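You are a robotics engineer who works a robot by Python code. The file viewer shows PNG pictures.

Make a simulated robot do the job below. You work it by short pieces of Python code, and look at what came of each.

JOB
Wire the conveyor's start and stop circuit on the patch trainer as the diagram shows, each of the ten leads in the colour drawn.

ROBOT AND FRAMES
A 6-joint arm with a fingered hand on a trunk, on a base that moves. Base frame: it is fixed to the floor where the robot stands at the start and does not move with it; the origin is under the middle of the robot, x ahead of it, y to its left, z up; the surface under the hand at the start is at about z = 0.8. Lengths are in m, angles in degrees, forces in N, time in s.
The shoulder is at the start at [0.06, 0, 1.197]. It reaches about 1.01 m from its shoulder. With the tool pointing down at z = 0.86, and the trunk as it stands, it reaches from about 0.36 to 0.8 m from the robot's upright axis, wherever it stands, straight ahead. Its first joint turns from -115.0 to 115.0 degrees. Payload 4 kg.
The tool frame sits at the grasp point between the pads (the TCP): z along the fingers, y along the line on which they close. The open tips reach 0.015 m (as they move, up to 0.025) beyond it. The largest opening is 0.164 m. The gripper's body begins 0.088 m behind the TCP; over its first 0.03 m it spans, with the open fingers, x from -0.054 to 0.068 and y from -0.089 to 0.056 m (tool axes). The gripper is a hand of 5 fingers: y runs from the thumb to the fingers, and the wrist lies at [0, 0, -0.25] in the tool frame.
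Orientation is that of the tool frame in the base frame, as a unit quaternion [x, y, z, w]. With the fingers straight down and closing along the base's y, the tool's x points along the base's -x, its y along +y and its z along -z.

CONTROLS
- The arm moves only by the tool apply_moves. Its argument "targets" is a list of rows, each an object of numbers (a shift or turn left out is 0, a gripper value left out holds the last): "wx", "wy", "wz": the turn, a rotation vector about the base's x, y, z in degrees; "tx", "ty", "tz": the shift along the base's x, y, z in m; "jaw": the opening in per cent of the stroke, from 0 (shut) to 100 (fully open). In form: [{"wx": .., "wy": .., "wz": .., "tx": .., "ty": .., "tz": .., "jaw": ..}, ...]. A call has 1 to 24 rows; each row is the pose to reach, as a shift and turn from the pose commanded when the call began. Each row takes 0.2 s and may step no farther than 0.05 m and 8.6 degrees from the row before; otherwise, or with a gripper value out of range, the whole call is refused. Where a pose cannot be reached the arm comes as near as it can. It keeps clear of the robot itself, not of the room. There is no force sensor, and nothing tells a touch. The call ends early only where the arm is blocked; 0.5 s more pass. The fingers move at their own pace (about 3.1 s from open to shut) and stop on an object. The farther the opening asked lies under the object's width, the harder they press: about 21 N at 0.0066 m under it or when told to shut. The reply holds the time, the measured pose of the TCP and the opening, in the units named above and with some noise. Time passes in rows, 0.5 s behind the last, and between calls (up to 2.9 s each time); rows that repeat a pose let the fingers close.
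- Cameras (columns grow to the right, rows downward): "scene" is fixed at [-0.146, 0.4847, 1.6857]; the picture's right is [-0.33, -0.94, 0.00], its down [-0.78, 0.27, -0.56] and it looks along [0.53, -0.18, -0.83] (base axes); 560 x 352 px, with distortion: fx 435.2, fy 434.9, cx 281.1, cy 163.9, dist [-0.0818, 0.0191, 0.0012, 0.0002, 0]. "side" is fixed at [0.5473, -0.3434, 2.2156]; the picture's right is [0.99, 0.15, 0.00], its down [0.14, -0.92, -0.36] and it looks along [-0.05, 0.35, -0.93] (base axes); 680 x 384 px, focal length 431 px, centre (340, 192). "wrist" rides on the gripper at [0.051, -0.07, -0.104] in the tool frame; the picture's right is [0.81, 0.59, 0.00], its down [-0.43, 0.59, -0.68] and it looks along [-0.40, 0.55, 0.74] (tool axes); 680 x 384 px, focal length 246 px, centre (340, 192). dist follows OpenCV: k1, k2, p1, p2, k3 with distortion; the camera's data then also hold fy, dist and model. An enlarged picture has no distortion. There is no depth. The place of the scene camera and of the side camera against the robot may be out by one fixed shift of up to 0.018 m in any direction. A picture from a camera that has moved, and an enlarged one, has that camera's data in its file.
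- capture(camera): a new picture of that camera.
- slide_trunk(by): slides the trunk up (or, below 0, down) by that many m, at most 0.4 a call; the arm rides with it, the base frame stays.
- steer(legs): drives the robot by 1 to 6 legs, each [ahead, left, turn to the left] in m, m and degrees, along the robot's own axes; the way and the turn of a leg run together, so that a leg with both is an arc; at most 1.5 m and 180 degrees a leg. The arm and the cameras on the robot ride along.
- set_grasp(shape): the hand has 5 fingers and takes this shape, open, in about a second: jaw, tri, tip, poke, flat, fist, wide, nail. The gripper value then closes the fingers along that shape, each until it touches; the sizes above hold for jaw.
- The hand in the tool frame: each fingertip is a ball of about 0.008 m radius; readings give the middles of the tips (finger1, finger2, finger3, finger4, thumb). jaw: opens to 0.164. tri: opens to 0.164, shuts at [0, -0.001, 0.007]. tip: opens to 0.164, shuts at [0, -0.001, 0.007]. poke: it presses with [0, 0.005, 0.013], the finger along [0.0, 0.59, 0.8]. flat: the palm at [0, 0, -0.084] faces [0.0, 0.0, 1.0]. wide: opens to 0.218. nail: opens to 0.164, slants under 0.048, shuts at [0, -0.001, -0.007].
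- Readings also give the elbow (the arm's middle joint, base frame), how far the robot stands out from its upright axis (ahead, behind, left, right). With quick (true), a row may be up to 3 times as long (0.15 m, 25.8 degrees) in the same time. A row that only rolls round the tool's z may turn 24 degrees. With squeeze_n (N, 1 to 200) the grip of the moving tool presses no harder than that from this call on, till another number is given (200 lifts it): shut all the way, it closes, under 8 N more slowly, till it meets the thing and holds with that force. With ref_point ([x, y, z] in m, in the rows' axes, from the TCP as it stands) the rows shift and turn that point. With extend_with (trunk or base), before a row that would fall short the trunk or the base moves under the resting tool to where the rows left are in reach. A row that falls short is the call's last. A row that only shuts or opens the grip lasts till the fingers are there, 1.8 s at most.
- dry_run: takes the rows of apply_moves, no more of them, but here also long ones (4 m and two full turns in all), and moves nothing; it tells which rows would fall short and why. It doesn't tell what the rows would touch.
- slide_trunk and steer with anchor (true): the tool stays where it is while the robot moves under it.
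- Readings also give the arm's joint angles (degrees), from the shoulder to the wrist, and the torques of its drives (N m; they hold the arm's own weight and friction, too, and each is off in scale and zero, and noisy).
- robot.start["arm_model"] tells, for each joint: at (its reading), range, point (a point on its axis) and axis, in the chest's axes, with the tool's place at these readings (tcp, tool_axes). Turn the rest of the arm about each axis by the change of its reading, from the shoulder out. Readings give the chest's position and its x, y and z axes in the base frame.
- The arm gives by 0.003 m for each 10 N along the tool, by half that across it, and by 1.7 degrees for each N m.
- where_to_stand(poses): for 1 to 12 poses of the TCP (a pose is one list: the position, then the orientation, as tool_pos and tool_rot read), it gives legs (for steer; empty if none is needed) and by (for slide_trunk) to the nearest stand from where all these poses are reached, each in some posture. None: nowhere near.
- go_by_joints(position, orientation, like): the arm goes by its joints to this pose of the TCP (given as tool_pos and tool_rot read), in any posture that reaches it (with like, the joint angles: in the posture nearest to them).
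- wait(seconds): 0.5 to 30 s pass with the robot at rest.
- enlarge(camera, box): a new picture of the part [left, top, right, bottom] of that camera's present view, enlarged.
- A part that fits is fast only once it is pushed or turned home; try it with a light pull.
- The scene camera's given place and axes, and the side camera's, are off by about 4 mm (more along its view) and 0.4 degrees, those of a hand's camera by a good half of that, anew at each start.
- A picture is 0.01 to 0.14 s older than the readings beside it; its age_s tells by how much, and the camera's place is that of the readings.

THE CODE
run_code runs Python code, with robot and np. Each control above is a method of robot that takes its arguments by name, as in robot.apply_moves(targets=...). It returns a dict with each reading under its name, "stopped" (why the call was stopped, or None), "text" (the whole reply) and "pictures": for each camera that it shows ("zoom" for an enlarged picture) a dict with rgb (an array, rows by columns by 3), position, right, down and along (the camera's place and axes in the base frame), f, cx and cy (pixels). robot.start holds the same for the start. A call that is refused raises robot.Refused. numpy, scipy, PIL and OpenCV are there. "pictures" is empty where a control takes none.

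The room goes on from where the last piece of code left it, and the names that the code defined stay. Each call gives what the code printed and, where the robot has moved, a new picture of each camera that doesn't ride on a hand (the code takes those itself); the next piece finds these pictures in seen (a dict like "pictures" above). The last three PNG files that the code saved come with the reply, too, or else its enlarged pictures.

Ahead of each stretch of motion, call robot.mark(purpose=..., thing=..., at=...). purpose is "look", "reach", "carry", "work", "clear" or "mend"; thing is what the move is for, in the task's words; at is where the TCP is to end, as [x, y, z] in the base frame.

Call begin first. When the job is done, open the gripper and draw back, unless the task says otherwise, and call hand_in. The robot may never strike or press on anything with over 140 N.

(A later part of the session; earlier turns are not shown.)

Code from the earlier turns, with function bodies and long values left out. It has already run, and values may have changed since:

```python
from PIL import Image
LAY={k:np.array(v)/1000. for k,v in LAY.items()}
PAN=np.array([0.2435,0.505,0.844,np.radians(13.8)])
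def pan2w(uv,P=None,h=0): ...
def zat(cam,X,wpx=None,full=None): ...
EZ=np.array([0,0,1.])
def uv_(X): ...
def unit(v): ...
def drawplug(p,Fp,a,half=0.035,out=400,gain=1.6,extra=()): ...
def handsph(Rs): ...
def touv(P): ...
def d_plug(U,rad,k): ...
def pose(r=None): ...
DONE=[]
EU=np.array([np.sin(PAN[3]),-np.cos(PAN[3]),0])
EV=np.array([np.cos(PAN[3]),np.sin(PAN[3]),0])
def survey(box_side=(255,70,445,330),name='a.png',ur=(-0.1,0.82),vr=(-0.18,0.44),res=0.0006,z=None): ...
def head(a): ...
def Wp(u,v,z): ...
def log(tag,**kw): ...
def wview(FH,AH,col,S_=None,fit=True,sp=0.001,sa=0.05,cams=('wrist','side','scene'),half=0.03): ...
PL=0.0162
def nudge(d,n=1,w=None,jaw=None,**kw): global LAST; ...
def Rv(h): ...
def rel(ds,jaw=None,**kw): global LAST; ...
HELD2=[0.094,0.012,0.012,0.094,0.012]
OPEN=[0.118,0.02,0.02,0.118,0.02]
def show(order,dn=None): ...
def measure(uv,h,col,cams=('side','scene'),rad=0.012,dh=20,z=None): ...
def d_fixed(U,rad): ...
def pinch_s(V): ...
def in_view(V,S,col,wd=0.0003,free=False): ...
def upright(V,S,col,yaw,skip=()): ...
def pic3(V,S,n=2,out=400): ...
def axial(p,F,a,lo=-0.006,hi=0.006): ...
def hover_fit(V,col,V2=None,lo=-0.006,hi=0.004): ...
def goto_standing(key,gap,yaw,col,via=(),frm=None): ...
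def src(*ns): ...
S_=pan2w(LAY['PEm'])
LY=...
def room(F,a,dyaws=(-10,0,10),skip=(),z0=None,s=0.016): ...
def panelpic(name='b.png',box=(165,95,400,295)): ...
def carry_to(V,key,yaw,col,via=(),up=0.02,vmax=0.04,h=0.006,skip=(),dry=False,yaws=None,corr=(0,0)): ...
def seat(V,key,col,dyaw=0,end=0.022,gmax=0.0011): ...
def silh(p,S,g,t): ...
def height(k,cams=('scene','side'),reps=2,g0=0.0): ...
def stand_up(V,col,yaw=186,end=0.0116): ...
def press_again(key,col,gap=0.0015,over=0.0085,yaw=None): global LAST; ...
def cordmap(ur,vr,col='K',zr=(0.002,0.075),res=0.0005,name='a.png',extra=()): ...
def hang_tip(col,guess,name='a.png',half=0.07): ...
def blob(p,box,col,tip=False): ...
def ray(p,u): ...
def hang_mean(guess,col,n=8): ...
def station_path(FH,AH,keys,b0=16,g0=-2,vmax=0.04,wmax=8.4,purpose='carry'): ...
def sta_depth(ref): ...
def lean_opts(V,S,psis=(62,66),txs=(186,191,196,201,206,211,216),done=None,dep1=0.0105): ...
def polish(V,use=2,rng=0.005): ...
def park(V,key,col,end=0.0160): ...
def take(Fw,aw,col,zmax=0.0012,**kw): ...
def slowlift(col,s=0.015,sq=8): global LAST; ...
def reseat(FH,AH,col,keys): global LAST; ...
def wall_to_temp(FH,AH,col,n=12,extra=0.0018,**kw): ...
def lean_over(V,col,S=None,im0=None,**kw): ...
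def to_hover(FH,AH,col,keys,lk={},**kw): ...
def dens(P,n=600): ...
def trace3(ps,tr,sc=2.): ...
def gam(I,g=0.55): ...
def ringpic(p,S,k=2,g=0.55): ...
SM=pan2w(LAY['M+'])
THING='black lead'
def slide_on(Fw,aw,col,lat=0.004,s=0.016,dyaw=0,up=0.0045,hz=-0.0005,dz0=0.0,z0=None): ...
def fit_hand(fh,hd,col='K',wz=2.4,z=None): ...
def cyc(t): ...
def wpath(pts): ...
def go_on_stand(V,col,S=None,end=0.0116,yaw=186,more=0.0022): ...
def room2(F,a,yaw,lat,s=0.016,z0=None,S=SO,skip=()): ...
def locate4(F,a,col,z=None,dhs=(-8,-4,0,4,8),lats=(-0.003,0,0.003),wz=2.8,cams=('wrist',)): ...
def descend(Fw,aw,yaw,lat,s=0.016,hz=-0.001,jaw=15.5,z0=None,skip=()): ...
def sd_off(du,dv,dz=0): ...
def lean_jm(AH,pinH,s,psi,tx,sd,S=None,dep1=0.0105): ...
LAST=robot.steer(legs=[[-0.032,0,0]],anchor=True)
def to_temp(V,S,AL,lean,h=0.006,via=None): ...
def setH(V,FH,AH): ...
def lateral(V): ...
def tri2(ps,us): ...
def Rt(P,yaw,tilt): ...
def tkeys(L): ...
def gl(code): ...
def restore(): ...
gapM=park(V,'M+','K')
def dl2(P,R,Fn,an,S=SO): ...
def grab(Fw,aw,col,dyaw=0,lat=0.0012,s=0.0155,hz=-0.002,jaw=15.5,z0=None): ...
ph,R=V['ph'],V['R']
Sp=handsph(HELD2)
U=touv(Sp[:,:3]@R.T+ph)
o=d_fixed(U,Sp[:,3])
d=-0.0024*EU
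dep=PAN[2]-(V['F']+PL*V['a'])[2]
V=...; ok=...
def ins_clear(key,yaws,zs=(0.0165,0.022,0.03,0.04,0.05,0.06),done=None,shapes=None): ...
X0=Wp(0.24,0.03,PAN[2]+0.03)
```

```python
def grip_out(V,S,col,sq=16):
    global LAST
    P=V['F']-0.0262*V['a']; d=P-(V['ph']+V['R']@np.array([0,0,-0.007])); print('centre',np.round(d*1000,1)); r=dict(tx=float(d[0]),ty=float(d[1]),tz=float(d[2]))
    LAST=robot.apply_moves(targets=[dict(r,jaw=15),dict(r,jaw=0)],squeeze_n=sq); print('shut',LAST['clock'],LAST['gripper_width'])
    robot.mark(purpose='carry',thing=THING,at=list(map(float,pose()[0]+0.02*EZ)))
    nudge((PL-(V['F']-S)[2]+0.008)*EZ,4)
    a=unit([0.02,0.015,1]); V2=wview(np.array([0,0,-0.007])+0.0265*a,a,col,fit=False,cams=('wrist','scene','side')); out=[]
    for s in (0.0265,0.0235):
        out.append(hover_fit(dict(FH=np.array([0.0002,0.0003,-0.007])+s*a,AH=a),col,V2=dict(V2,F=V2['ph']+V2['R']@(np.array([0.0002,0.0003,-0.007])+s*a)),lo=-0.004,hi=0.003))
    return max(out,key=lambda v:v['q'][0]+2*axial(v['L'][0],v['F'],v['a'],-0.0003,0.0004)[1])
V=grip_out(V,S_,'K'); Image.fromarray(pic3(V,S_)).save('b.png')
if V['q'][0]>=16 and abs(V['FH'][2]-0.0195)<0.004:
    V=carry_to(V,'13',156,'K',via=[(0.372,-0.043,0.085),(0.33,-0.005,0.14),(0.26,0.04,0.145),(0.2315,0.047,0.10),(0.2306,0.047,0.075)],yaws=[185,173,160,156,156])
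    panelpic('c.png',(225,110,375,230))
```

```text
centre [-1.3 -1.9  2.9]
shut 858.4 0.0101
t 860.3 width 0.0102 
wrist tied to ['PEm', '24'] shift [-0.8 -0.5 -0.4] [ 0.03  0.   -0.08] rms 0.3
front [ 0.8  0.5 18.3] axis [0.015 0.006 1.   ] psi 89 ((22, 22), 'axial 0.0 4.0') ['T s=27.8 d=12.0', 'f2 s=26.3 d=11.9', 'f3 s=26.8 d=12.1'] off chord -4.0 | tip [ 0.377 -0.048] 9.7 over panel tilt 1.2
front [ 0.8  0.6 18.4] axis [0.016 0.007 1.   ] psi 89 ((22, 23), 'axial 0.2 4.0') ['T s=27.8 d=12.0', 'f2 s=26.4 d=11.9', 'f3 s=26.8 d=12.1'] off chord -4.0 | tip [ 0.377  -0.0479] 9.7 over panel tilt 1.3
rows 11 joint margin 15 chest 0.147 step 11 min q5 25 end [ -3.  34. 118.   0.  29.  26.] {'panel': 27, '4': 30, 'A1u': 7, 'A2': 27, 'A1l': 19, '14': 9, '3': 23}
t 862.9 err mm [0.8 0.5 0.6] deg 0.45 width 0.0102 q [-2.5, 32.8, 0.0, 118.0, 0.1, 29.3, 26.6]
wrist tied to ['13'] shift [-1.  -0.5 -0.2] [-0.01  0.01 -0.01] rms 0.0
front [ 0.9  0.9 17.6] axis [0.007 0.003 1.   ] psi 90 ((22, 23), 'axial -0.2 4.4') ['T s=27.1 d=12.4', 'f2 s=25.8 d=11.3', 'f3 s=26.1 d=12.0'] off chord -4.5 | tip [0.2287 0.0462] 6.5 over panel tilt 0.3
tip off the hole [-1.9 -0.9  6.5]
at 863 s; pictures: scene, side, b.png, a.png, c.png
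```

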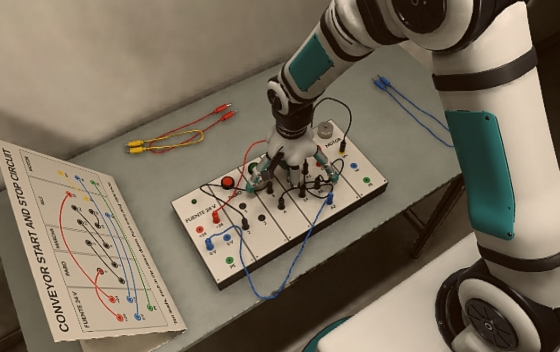

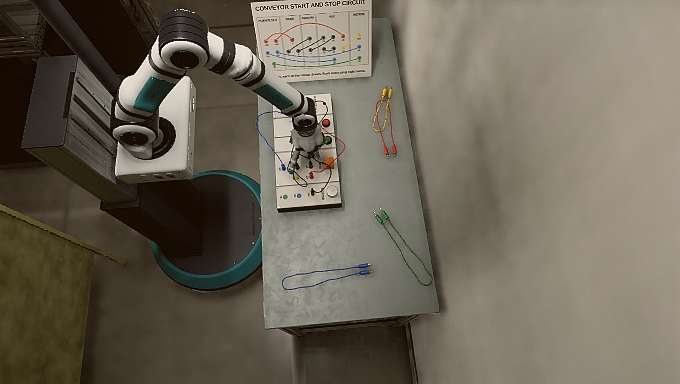

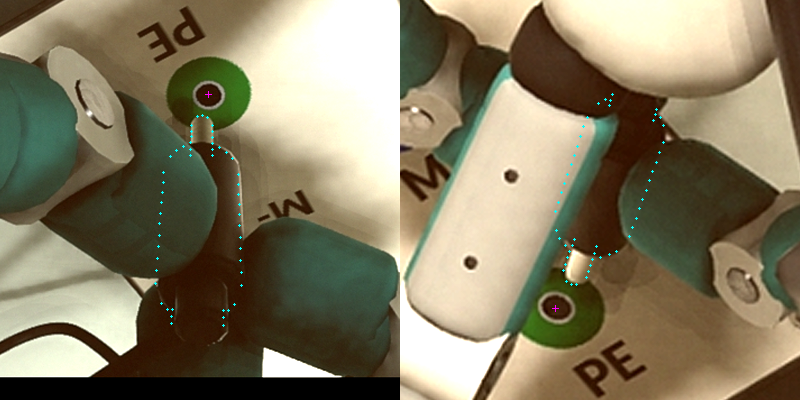

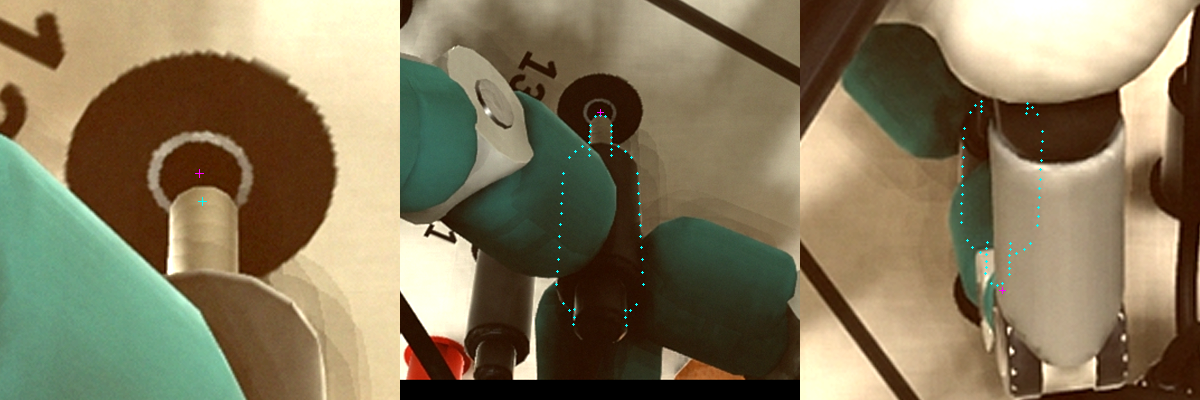

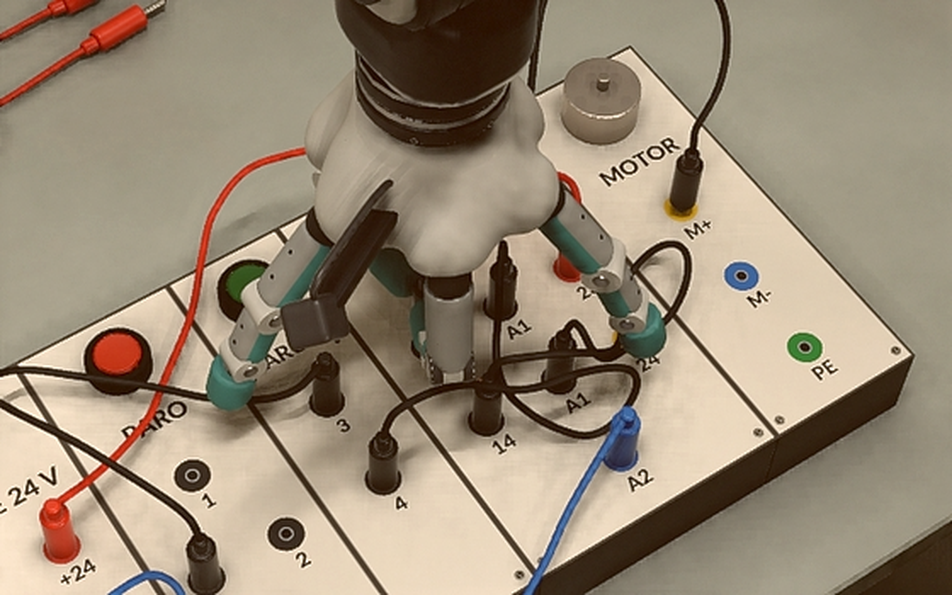

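```python
V=seat(V,'13','K',end=0.025)
panelpic('c.png',(205,90,385,240))
Image.fromarray(gam(robot.capture(camera='wrist')['pictures']['wrist']['rgb'],0.7)).resize((1020,576),Image.LANCZOS).save('a.png')
dn=[k for k in DONE if k!='M+']; show(['M+'],dn); ins_clear('2r',(147,150,153,183,185,187),done=dn)
```

```text
t 865.1 width 0.0104 
wrist tied to ['PEm'] shift [-2.2  0.  -0.1] [ 0.    0.02 -0.03] rms 0.0
front [ 1.6  0.1 15.1] axis [-0.011 -0.     1.   ] psi 89 (9, 11) ['T s=24.4 d=11.8', 'f2 s=23.8 d=9.7', 'f3 s=23.4 d=13.2'] off chord -5.3 | tip [0.2306 0.0471] -16.2 over panel tilt 0.5
gap under the body -0.0 mm, hand over panel 15.0
[0.37, -11.64, -0.89, -0.53, 0.13, -0.26, -0.02]
arm gave 6.2 mm
t 866.8 width 0.0256
M+ 6-6(2@6) 30-30(5@30) 54-57(5@54) 105-111(7@108) 150-150(2@150) 174-174(5@174) 198-210(5@198) 249-273(15@261) 321-327(7@324)
147 [('held', {'panel': (3.3, [89, -29, 3]), '4': (5.0, [-28, 39, -28]), '+24r': (6.8, [89, -29, 3])}), ('open', {'4': (3.9, [-23, 32, -13])})]
150 [('held', {'panel': (3.3, [89, -29, 3]), '4': (7.3, [-23, 32, -20])}), ('open', {'4': (5.8, [-23, 32, -13])})]
153 [('held', {'panel': (3.3, [89, -29, 3])}), ('open', {'4': (7.8, [-23, 32, -13]), '0Vl': (3.9, [112, -36, -12]), '3': (6.9, [-36, 50, -38])})]
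183 [('held', {'panel': (3.3, [89, -29, 3]), '3': (6.3, [-33, 45, -36])}), ('open', {'3': (4.5, [-36, 50, -38])})]
185 [('held', {'panel': (3.3, [89, -29, 3]), '3': (7.9, [-33, 45, -36])}), ('open', {'3': (6.4, [-36, 50, -38])})]
187 [('held', {'panel': (3.3, [89, -29, 3]), '14': (5.5, [-89, -29, 3])}), ('open', {'14': (7.5, [-108, -35, -20])})]
at 867 s; pictures: scene, side, b.png, c.png, a.png
```

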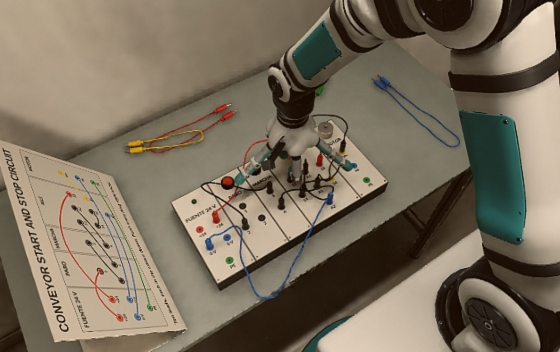

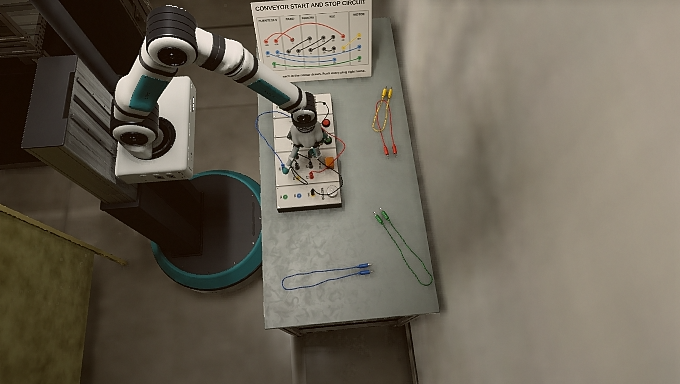

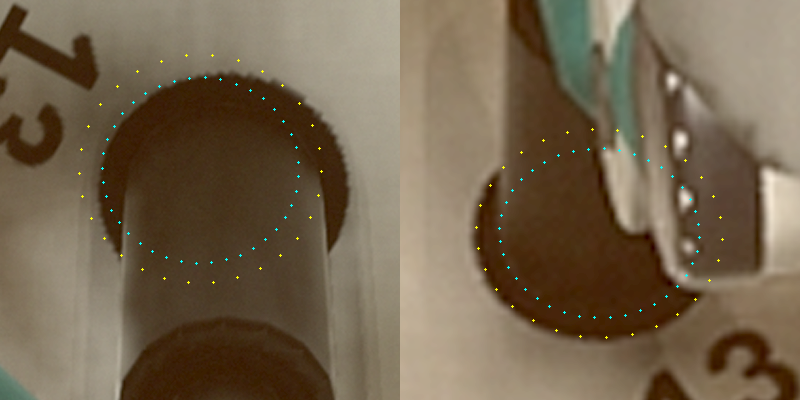

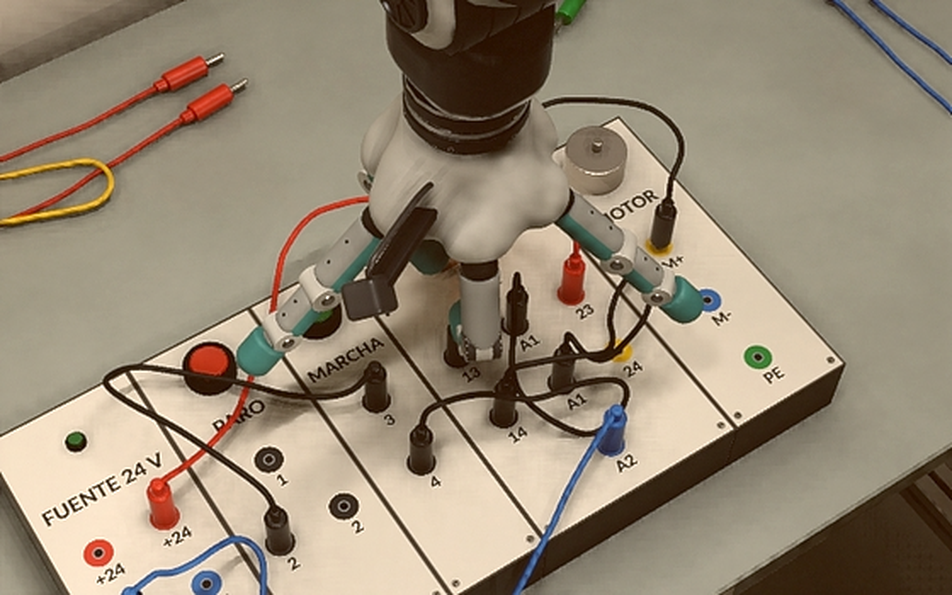

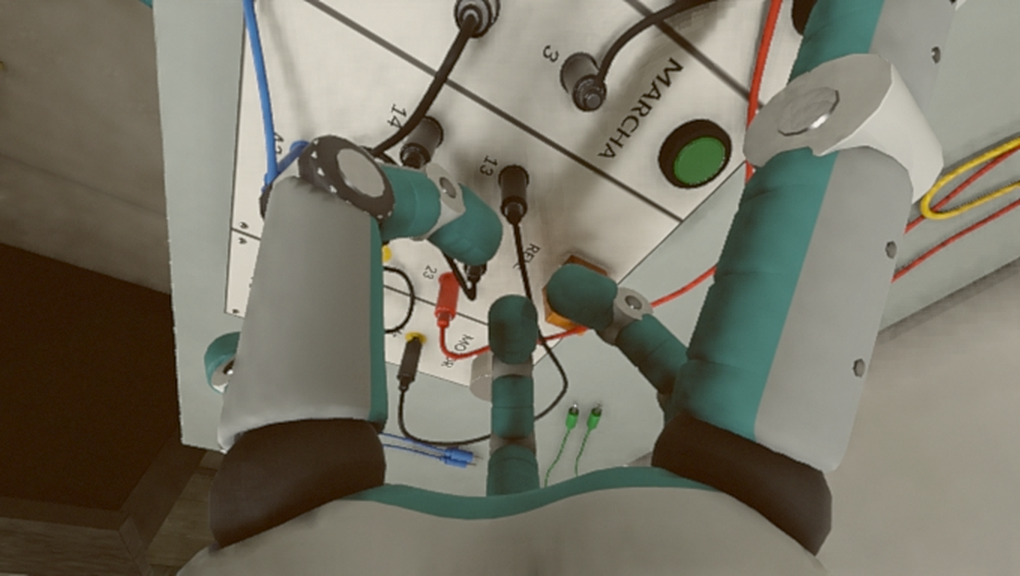

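```python
V=goto_standing('M+',gapM,203,'K',via=[(0.236,0.047,0.105,158),(0.30,0.045,0.135,182),(0.368,0.047,0.11,202)])
Image.fromarray(gam(robot.capture(camera='wrist')['pictures']['wrist']['rgb'],0.7)).resize((1020,576),Image.LANCZOS).save('b.png')
panelpic('c.png',(205,90,385,240)); print('13',height('13'),'\n2l',height('2l'))
```

```text
rows 11 joint margin 28 chest 0.198 step 11 min q5 29 end [ 15.  37. 114.   0.  29. -39.] {'motor': 10, 'panel': 22, '23': 21, 'A2': 9, 'A1l': 19}
t 869.6 err mm [0.2 2.  0.6] deg 0.21 width 0.0245 q [15.4, 36.4, 0.0, 114.6, 0.0, 28.9, -38.6]
wrist tied to ['M-', '24'] shift [ 0.3 -0.2 -0.6] [ 0.   -0.   -0.02] rms 0.1
front [-1.2  0.9 19.8] axis [ 0.01 -0.01  1.  ] psi 89 (23, 26) ['T s=26.6 d=21.4', 'f2 s=27.8 d=21.5', 'f3 s=27.2 d=18.7'] off chord -5.0 | tip [0.3762 0.047 ] -11.4 over panel tilt 0.8
13 (np.float64(-0.5238957069718109), array([0.0593, 0.1408]), [[17, 10, 8, 8], [0, 0, 0, 0]], 0.13057286253738248) 
2l (np.float64(-0.2837642709473153), array([-0.3757,  0.1259]), [[17, 10, 8, 7], [17, 10, 6, 8]], 0.15876191619556418)
at 870 s; pictures: scene, side, a.png, b.png, c.png
```

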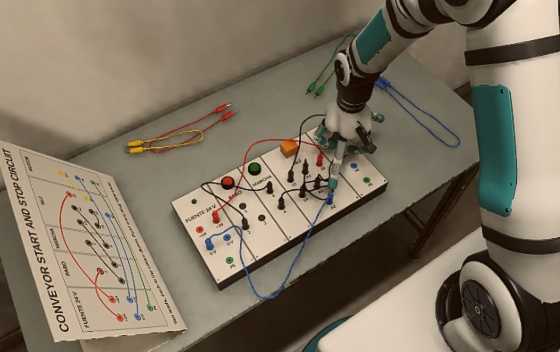

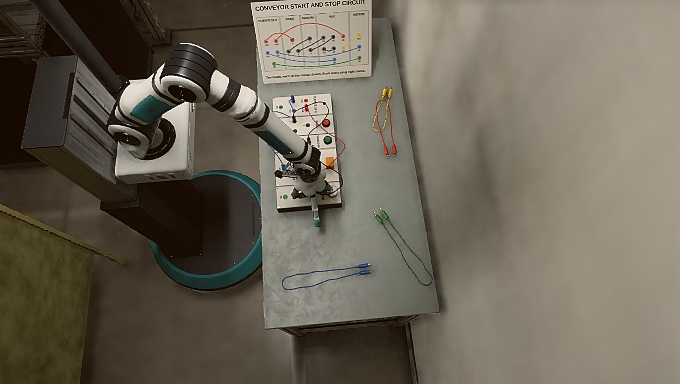

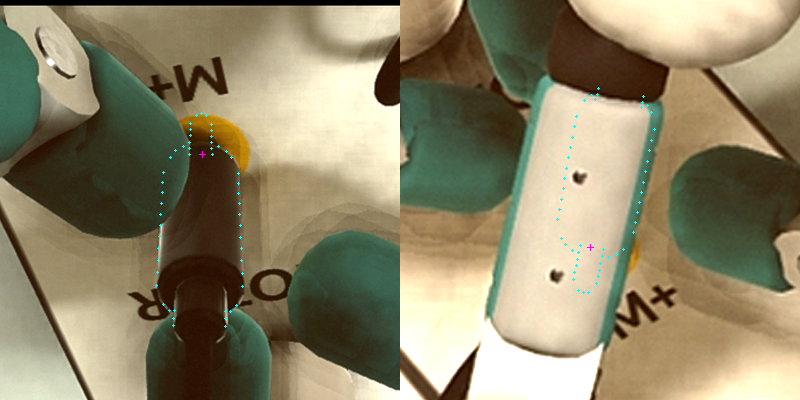

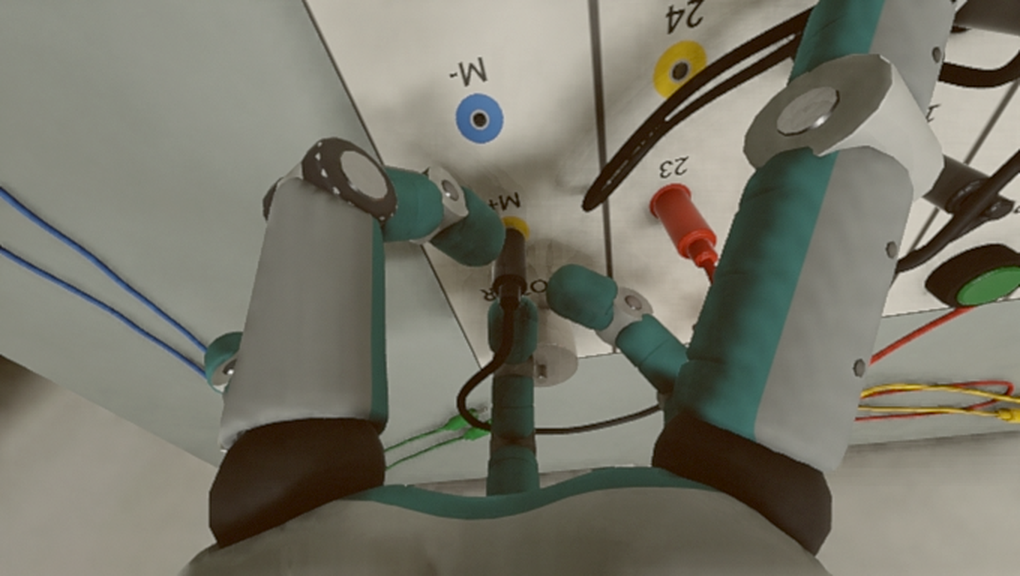

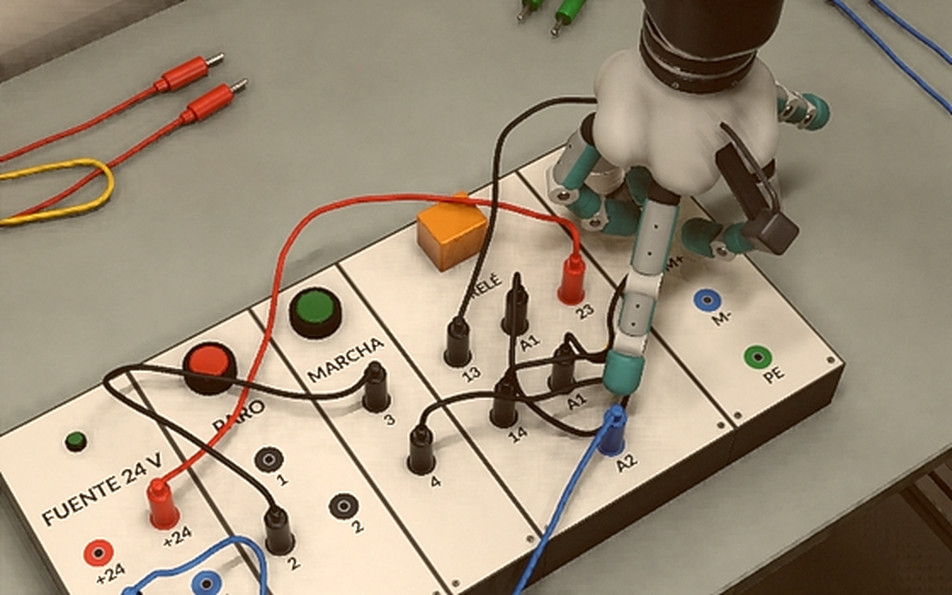

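```python
DONE.remove('M+'); V=grip_out(V,SM,'K'); Image.fromarray(pic3(V,SM)).save('b.png')
if V['q'][0]>=16 and abs(V['FH'][2]-0.0195)<0.004:
    V=carry_to(V,'2r',186,'K',via=[(0.375,0.045,0.095),(0.34,0.015,0.19),(0.24,-0.07,0.21),(0.145,-0.095,0.175),(0.126,-0.025,0.115),(0.1253,0.0,0.08)],yaws=[202,197,191,187,186,186])
    panelpic('c.png',(195,120,375,280))
```

```text
centre [ 1.8 -0.5 -0.6]
shut 871.2 0.0069
t 872.7 width 0.0062 
wrist tied to ['M-', '24', 'M+'] shift [-0.6 -1.   0.6] [-0.    0.02 -0.01] rms 0.2
front [ 1.3  0.8 19.8] axis [0.035 0.016 0.999] psi 88 ((20, 21), 'axial -0.2 3.0') ['T s=26.5 d=11.9', 'f2 s=27.0 d=11.2', 'f3 s=26.5 d=12.0'] off chord -4.1 | tip [0.3755 0.0474] 5.8 over panel tilt 2.1
front [ 1.3  0.9 19.9] axis [0.035 0.016 0.999] psi 88 ((20, 21), 'axial 1.8 3.0') ['T s=26.5 d=11.9', 'f2 s=27.0 d=11.2', 'f3 s=26.5 d=12.0'] off chord -4.1 | tip [0.3755 0.0474] 5.8 over panel tilt 2.1
rows 17 joint margin 7 chest 0.103 step 8 min q5 26 end [-17.  31. 123.  -0.  26.  11.] {'panel': 29, '4': 28, 'A1l': 25, '14': 9, '3': 22, '2l': 18}
t 876.5 err mm [-0.6  2.   1.8] deg 0.32 width 0.0062 q [-16.7, 29.2, 0.0, 124.0, 0.0, 26.6, 10.3]
wrist tied to ['2r', '1', 'PEm', 'M-'] shift [-0.8  0.2 -0. ] [ 0.07  0.01 -0.05] rms 0.3
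front [ 0.9  1.1 19.1] axis [0.026 0.012 1.   ] psi 88 ((23, 25), 'axial -0.0 5.8') ['T s=25.6 d=12.3', 'f2 s=27.1 d=10.5', 'f3 s=25.6 d=11.6'] off chord -4.1 | tip [ 0.1255 -0.0003] 9.1 over panel tilt 1.7
tip off the hole [ 0.2 -0.3  9.1]
at 877 s; pictures: scene, side, b.png, a.png, c.png
```

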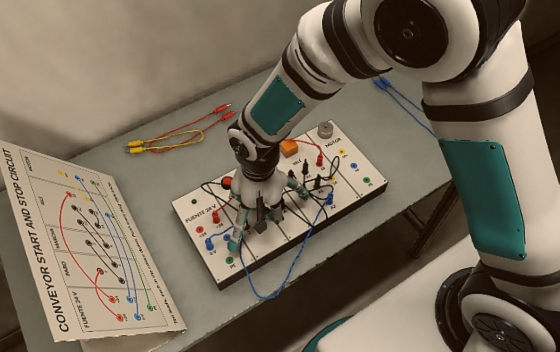

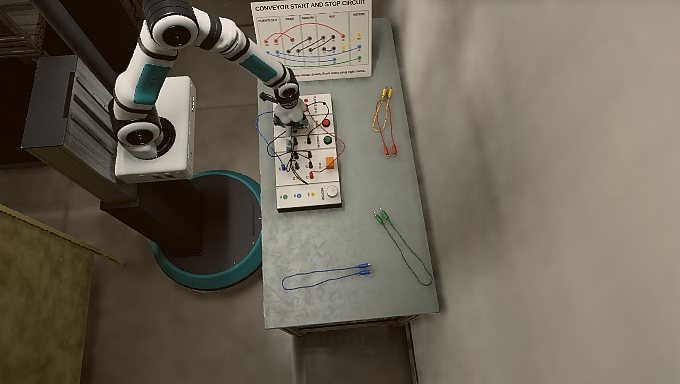

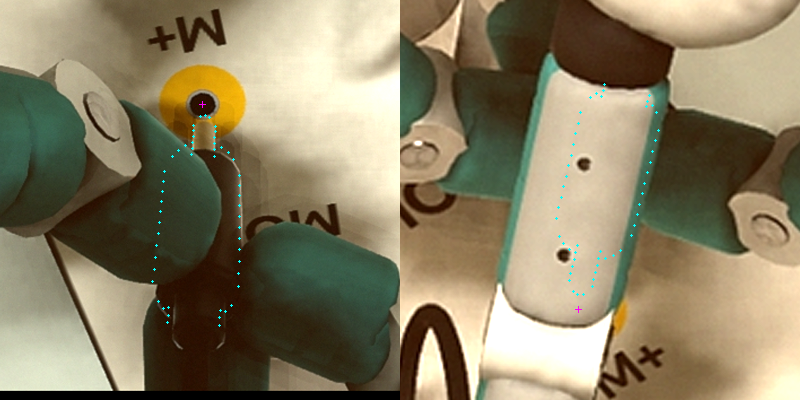

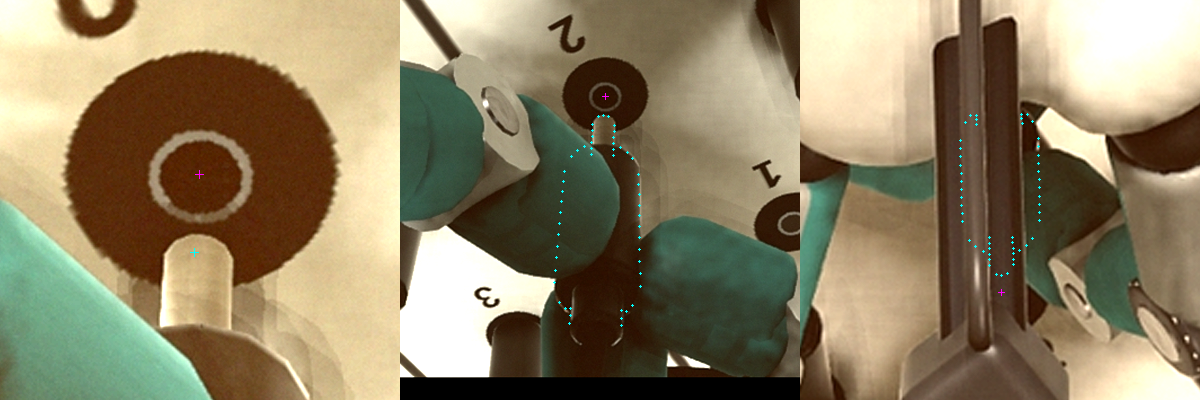

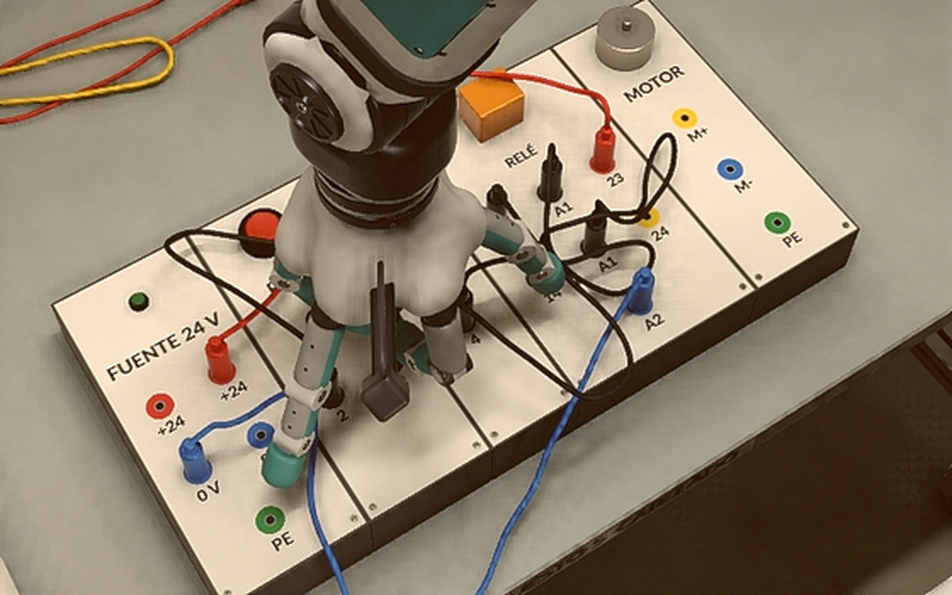

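```python
V=seat(V,'2r','K',end=0.025)
panelpic('c.png',(175,110,385,290))
Image.fromarray(gam(robot.capture(camera='wrist')['pictures']['wrist']['rgb'],0.7)).resize((1020,576),Image.LANCZOS).save('a.png')
```

```text
t 878.8 width 0.0087 
wrist tied to ['PEm', 'M-'] shift [-0.8  1.2 -1.1] [0.04 0.04 0.  ] rms 0.1
front [-0.6  0.9 17. ] axis [-0.027 -0.024  0.999] psi 88 (10, 14) ['T s=25.1 d=12.9', 'f2 s=25.3 d=9.4', 'f3 s=25.5 d=10.5'] off chord -3.9 | tip [ 0.1255 -0.0001] -17.4 over panel tilt 1.8
gap under the body -1.2 mm, hand over panel 15.8
[-1.28, -11.08, -0.71, -0.73, 0.33, -0.59, 0.03]
arm gave 5.5 mm
t 880.4 width 0.0263
at 881 s; pictures: scene, side, b.png, c.png, a.png
```

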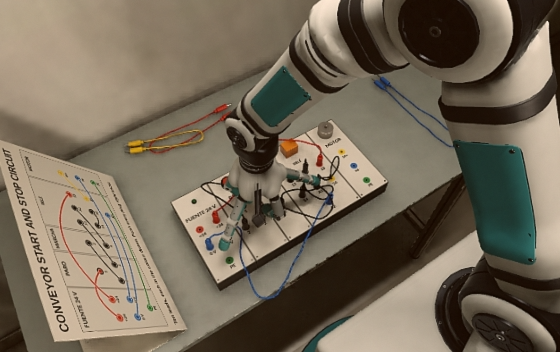

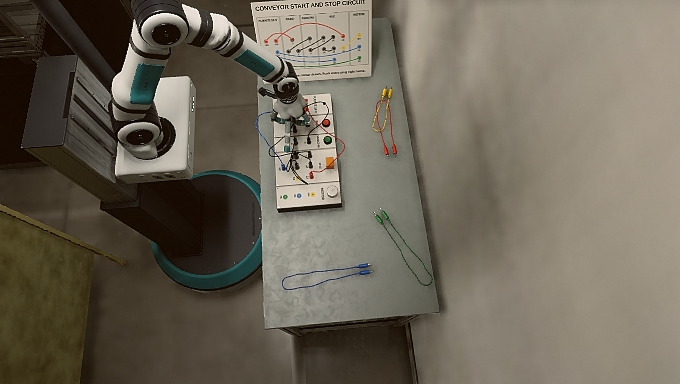

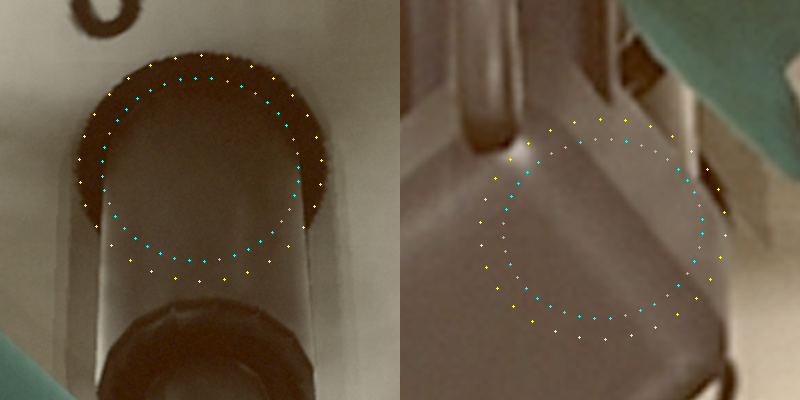

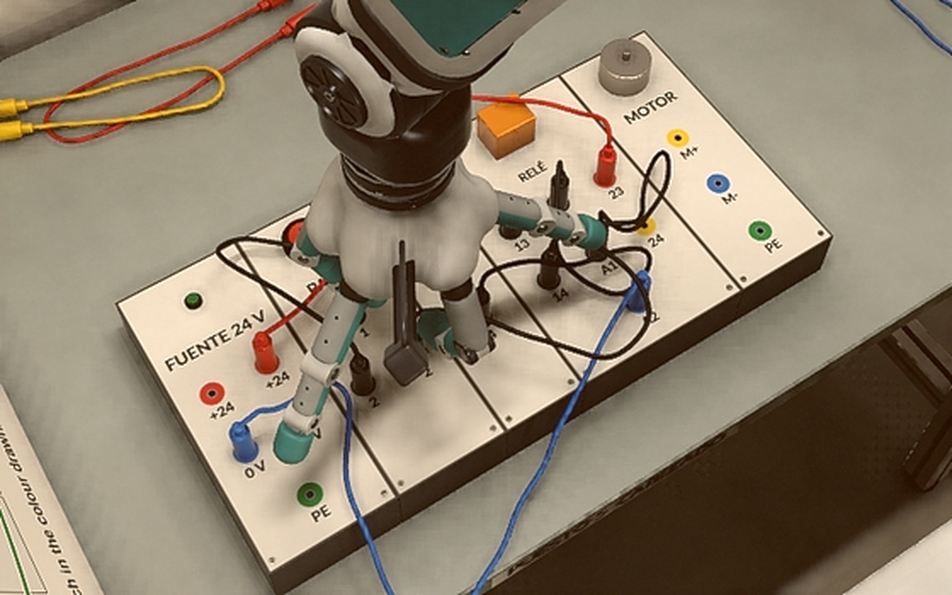

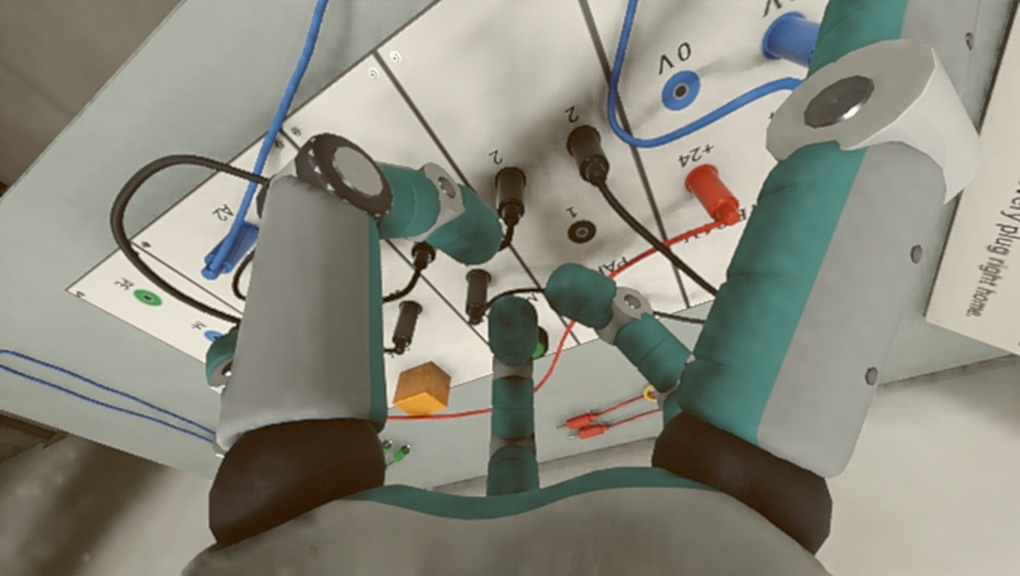

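```python
THING='red lead'
F1,a1,im1=measure((0.213,0.357),3,'R'); F,a,im=measure((0.214,0.326),8,'R'); Image.fromarray(np.vstack([im1,im])).save('b.png')
LY['Ra1']=(tuple(uv_(F1)[:2]),head(a1)); LY['Ra2']=(tuple(uv_(F)[:2]),head(a))
room(F,a,(-6,0,6),skip=('Ra2',)); print('apart',np.cross(a,F1-F)[2],'ahead',(F1-F)@a)
ts=survey(ur=(-0.1,0.52),vr=(0.13,0.44),res=0.0005)
```

```text
plug [0.2281 0.3565] heading 2 (51, 59) [0.99, 0.78] 2
plug [0.2298 0.3259] heading 7 (45, 50) [0.99, 0.67] 1
-6 {'wall': 18, 'Ra1': -13} q [  -3.   83.   35.    0.   62. -179.] -7 spare tips [[0.324, 0.361], [0.102, 0.356]]
0 {'wall': 13, 'Ra1': -13} q [ -3.  83.  35.   0.  62. 175.] -3 spare tips [[0.319, 0.373], [0.099, 0.344]]
6 {'wall': 9, 'Ra1': -13} q [ -3.  83.  35.   0.  62. 169.] 3 spare tips [[0.314, 0.383], [0.098, 0.332]]
apart 0.030501452642772854 ahead 0.002251164343109617
at 881 s; pictures: b.png, a.png
```

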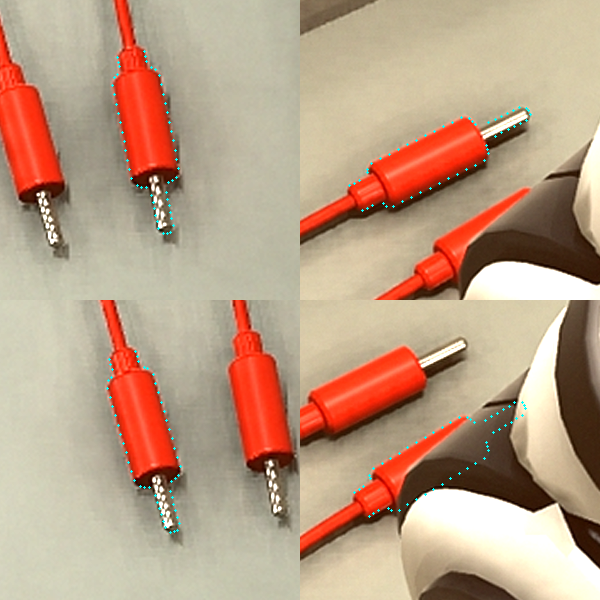

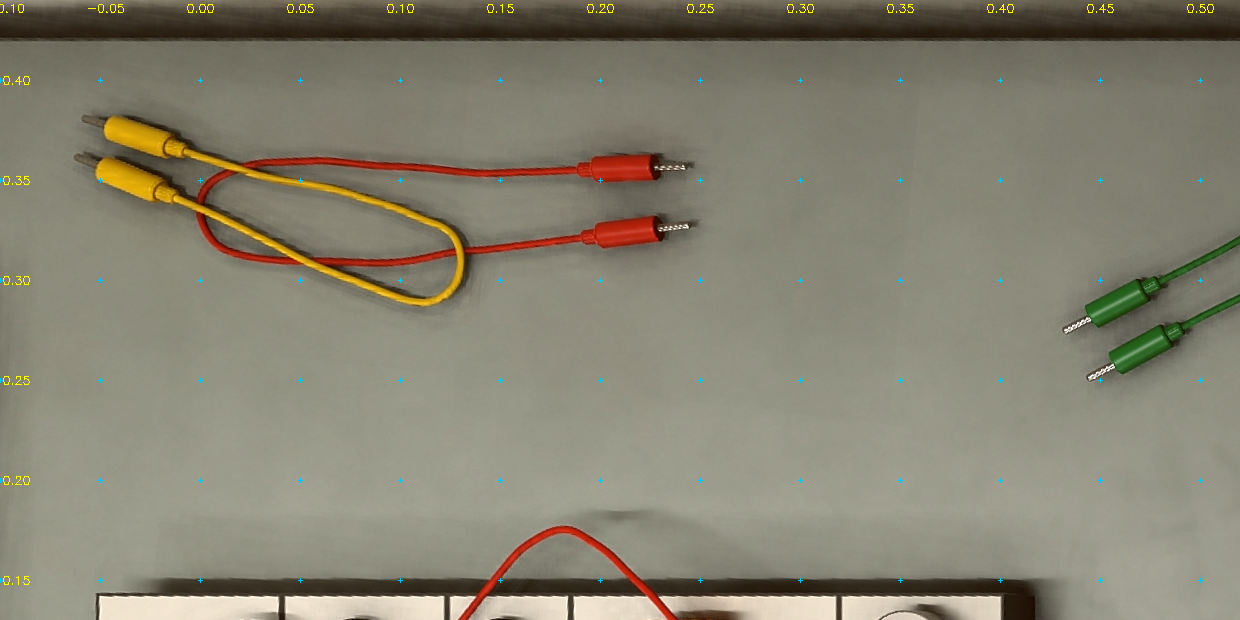

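```python
a_=robot.capture(camera='scene')['pictures']['scene']; b_=robot.capture(camera='side')['pictures']['side']
Image.fromarray(a_['rgb']).resize((1120,704),Image.LANCZOS).save('a.png')
Image.fromarray(b_['rgb']).resize((1360,768),Image.LANCZOS).save('b.png')
print(LAST['text'] if 'text' in LAST else LAST)
```

```text
clock: 880.4
tool_pos: [0.2785, 0.3938, 0.9137]
tool_rot: [0.573, 0.82, 0.001, 0.002]
gripper_width: 0.0263
shape: nail
fingertips: [[0.11, -0.0363, -0.0091], [0.0116, 0.0169, -0.008], [-0.0123, 0.0175, -0.0065], [-0.1117, -0.037, -0.01], [-0.0004, -0.0204, -0.0085]]
joint angles: [-16.9, 25.7, 0.0, 124.2, 0.0, 29.9, 10.4]
joint torques: [0.27, -16.76, -0.84, -4.43, -0.04, 0.07, 0.11]
elbow: [0.0742, 0.2713, 1.4931]
joints allow a turn about the tool's z of: [160.0, -180.0]
trunk travel left (down, up): [-0.723, 0.267]
robot x, y, heading: [-0.1472, 0.162, 13.3]
stands out: [0.538, 0.316, 0.308, 0.308]
chest position: [-0.1452, 0.1635, 1.1953]
chest axes: [[0.9719, 0.2355, -0.0011], [-0.2355, 0.9719, -0.0013], [0.0008, 0.0015, 1.0]]
at 881 s; pictures: a.png, b.png
```

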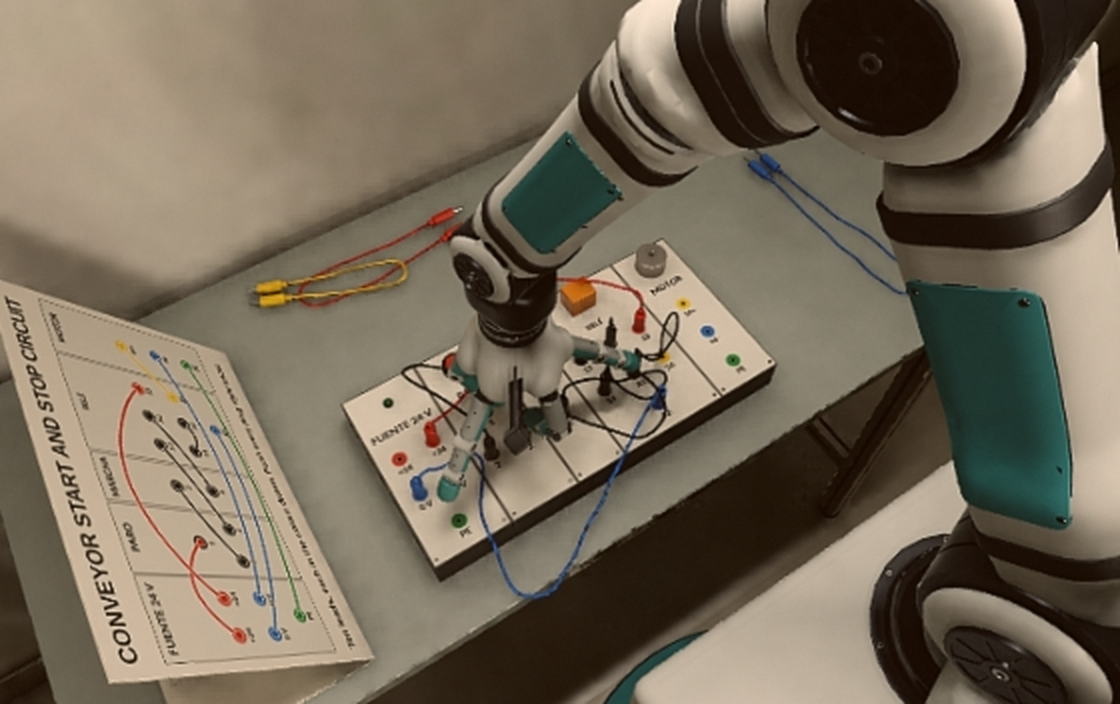

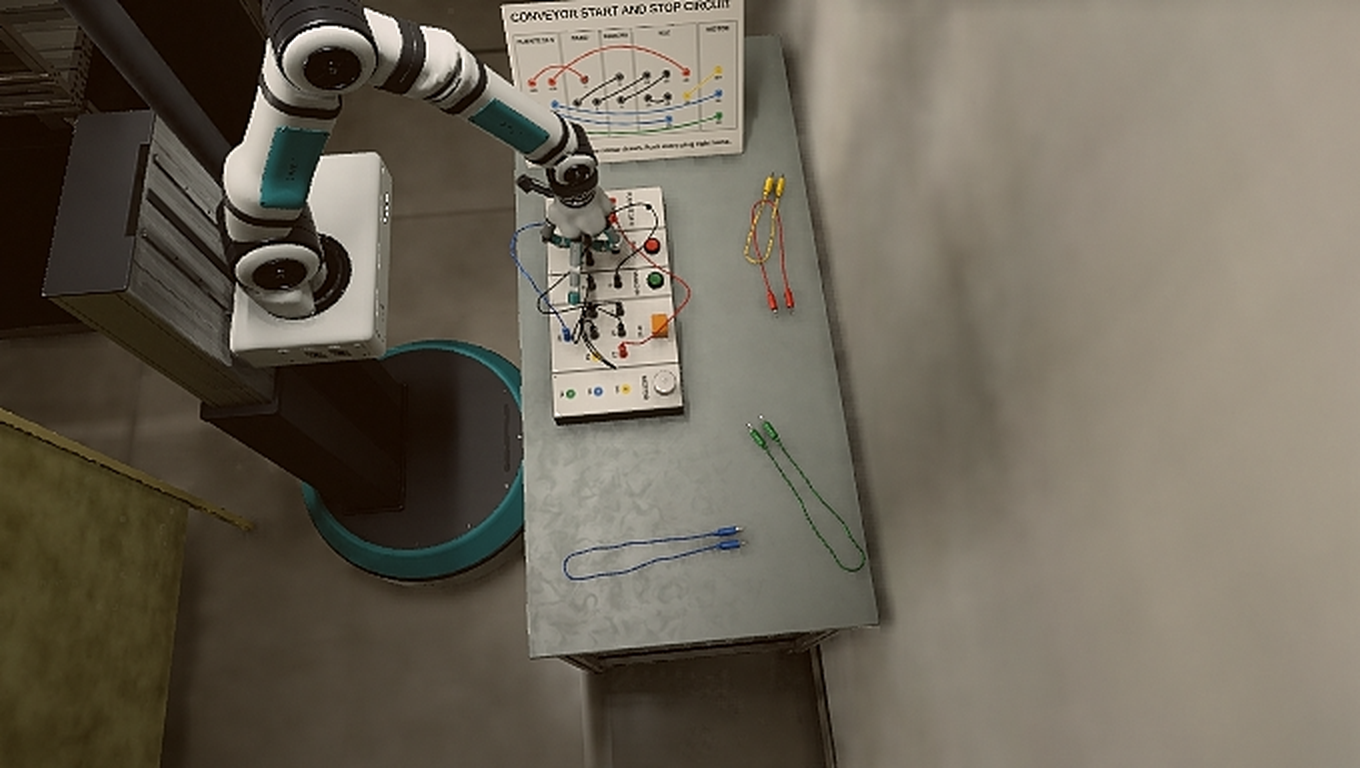

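```python
ts=survey()
z=robot.enlarge(camera='side',box=[248,0,378,84])['pictures']['zoom']; Image.fromarray(z['rgb']).save('b.png')
print(LY); print(F,a,uv_(F),head(a)); print(F1,a1,uv_(F1),head(a1))
```

```text
{'G1': ((0.446, 0.282), -153), 'G2': ((np.float64(0.459332593690831), np.float64(0.25805326316554367)), np.float64(-151.5185576147213)), 'Bb1': ((0.626, 0.211), 92), 'Bb2': ((0.649, 0.212), 91), 'Ra1': ((np.float64(0.22807241378060528), np.float64(0.3564765598242179)), np.float64(2.4134997797087867)), 'Ra2': ((np.float64(0.22977659644871604), np.float64(0.32593966208069036)), np.float64(7.4152806913725895)), 'Y1': ((-0.046, 0.377), 157), 'Y2': ((-0.047, 0.354), 160)}
[0.6205 0.3703 0.8019] [ 0.3621 -0.9321  0.0001] [0.2298 0.3259 0.8019] 7.4152806913725895
[0.6497 0.3793 0.8019] [ 0.2795 -0.9602  0.0003] [0.2281 0.3565 0.8019] 2.4134997797087867
at 881 s; pictures: a.png, b.png
```

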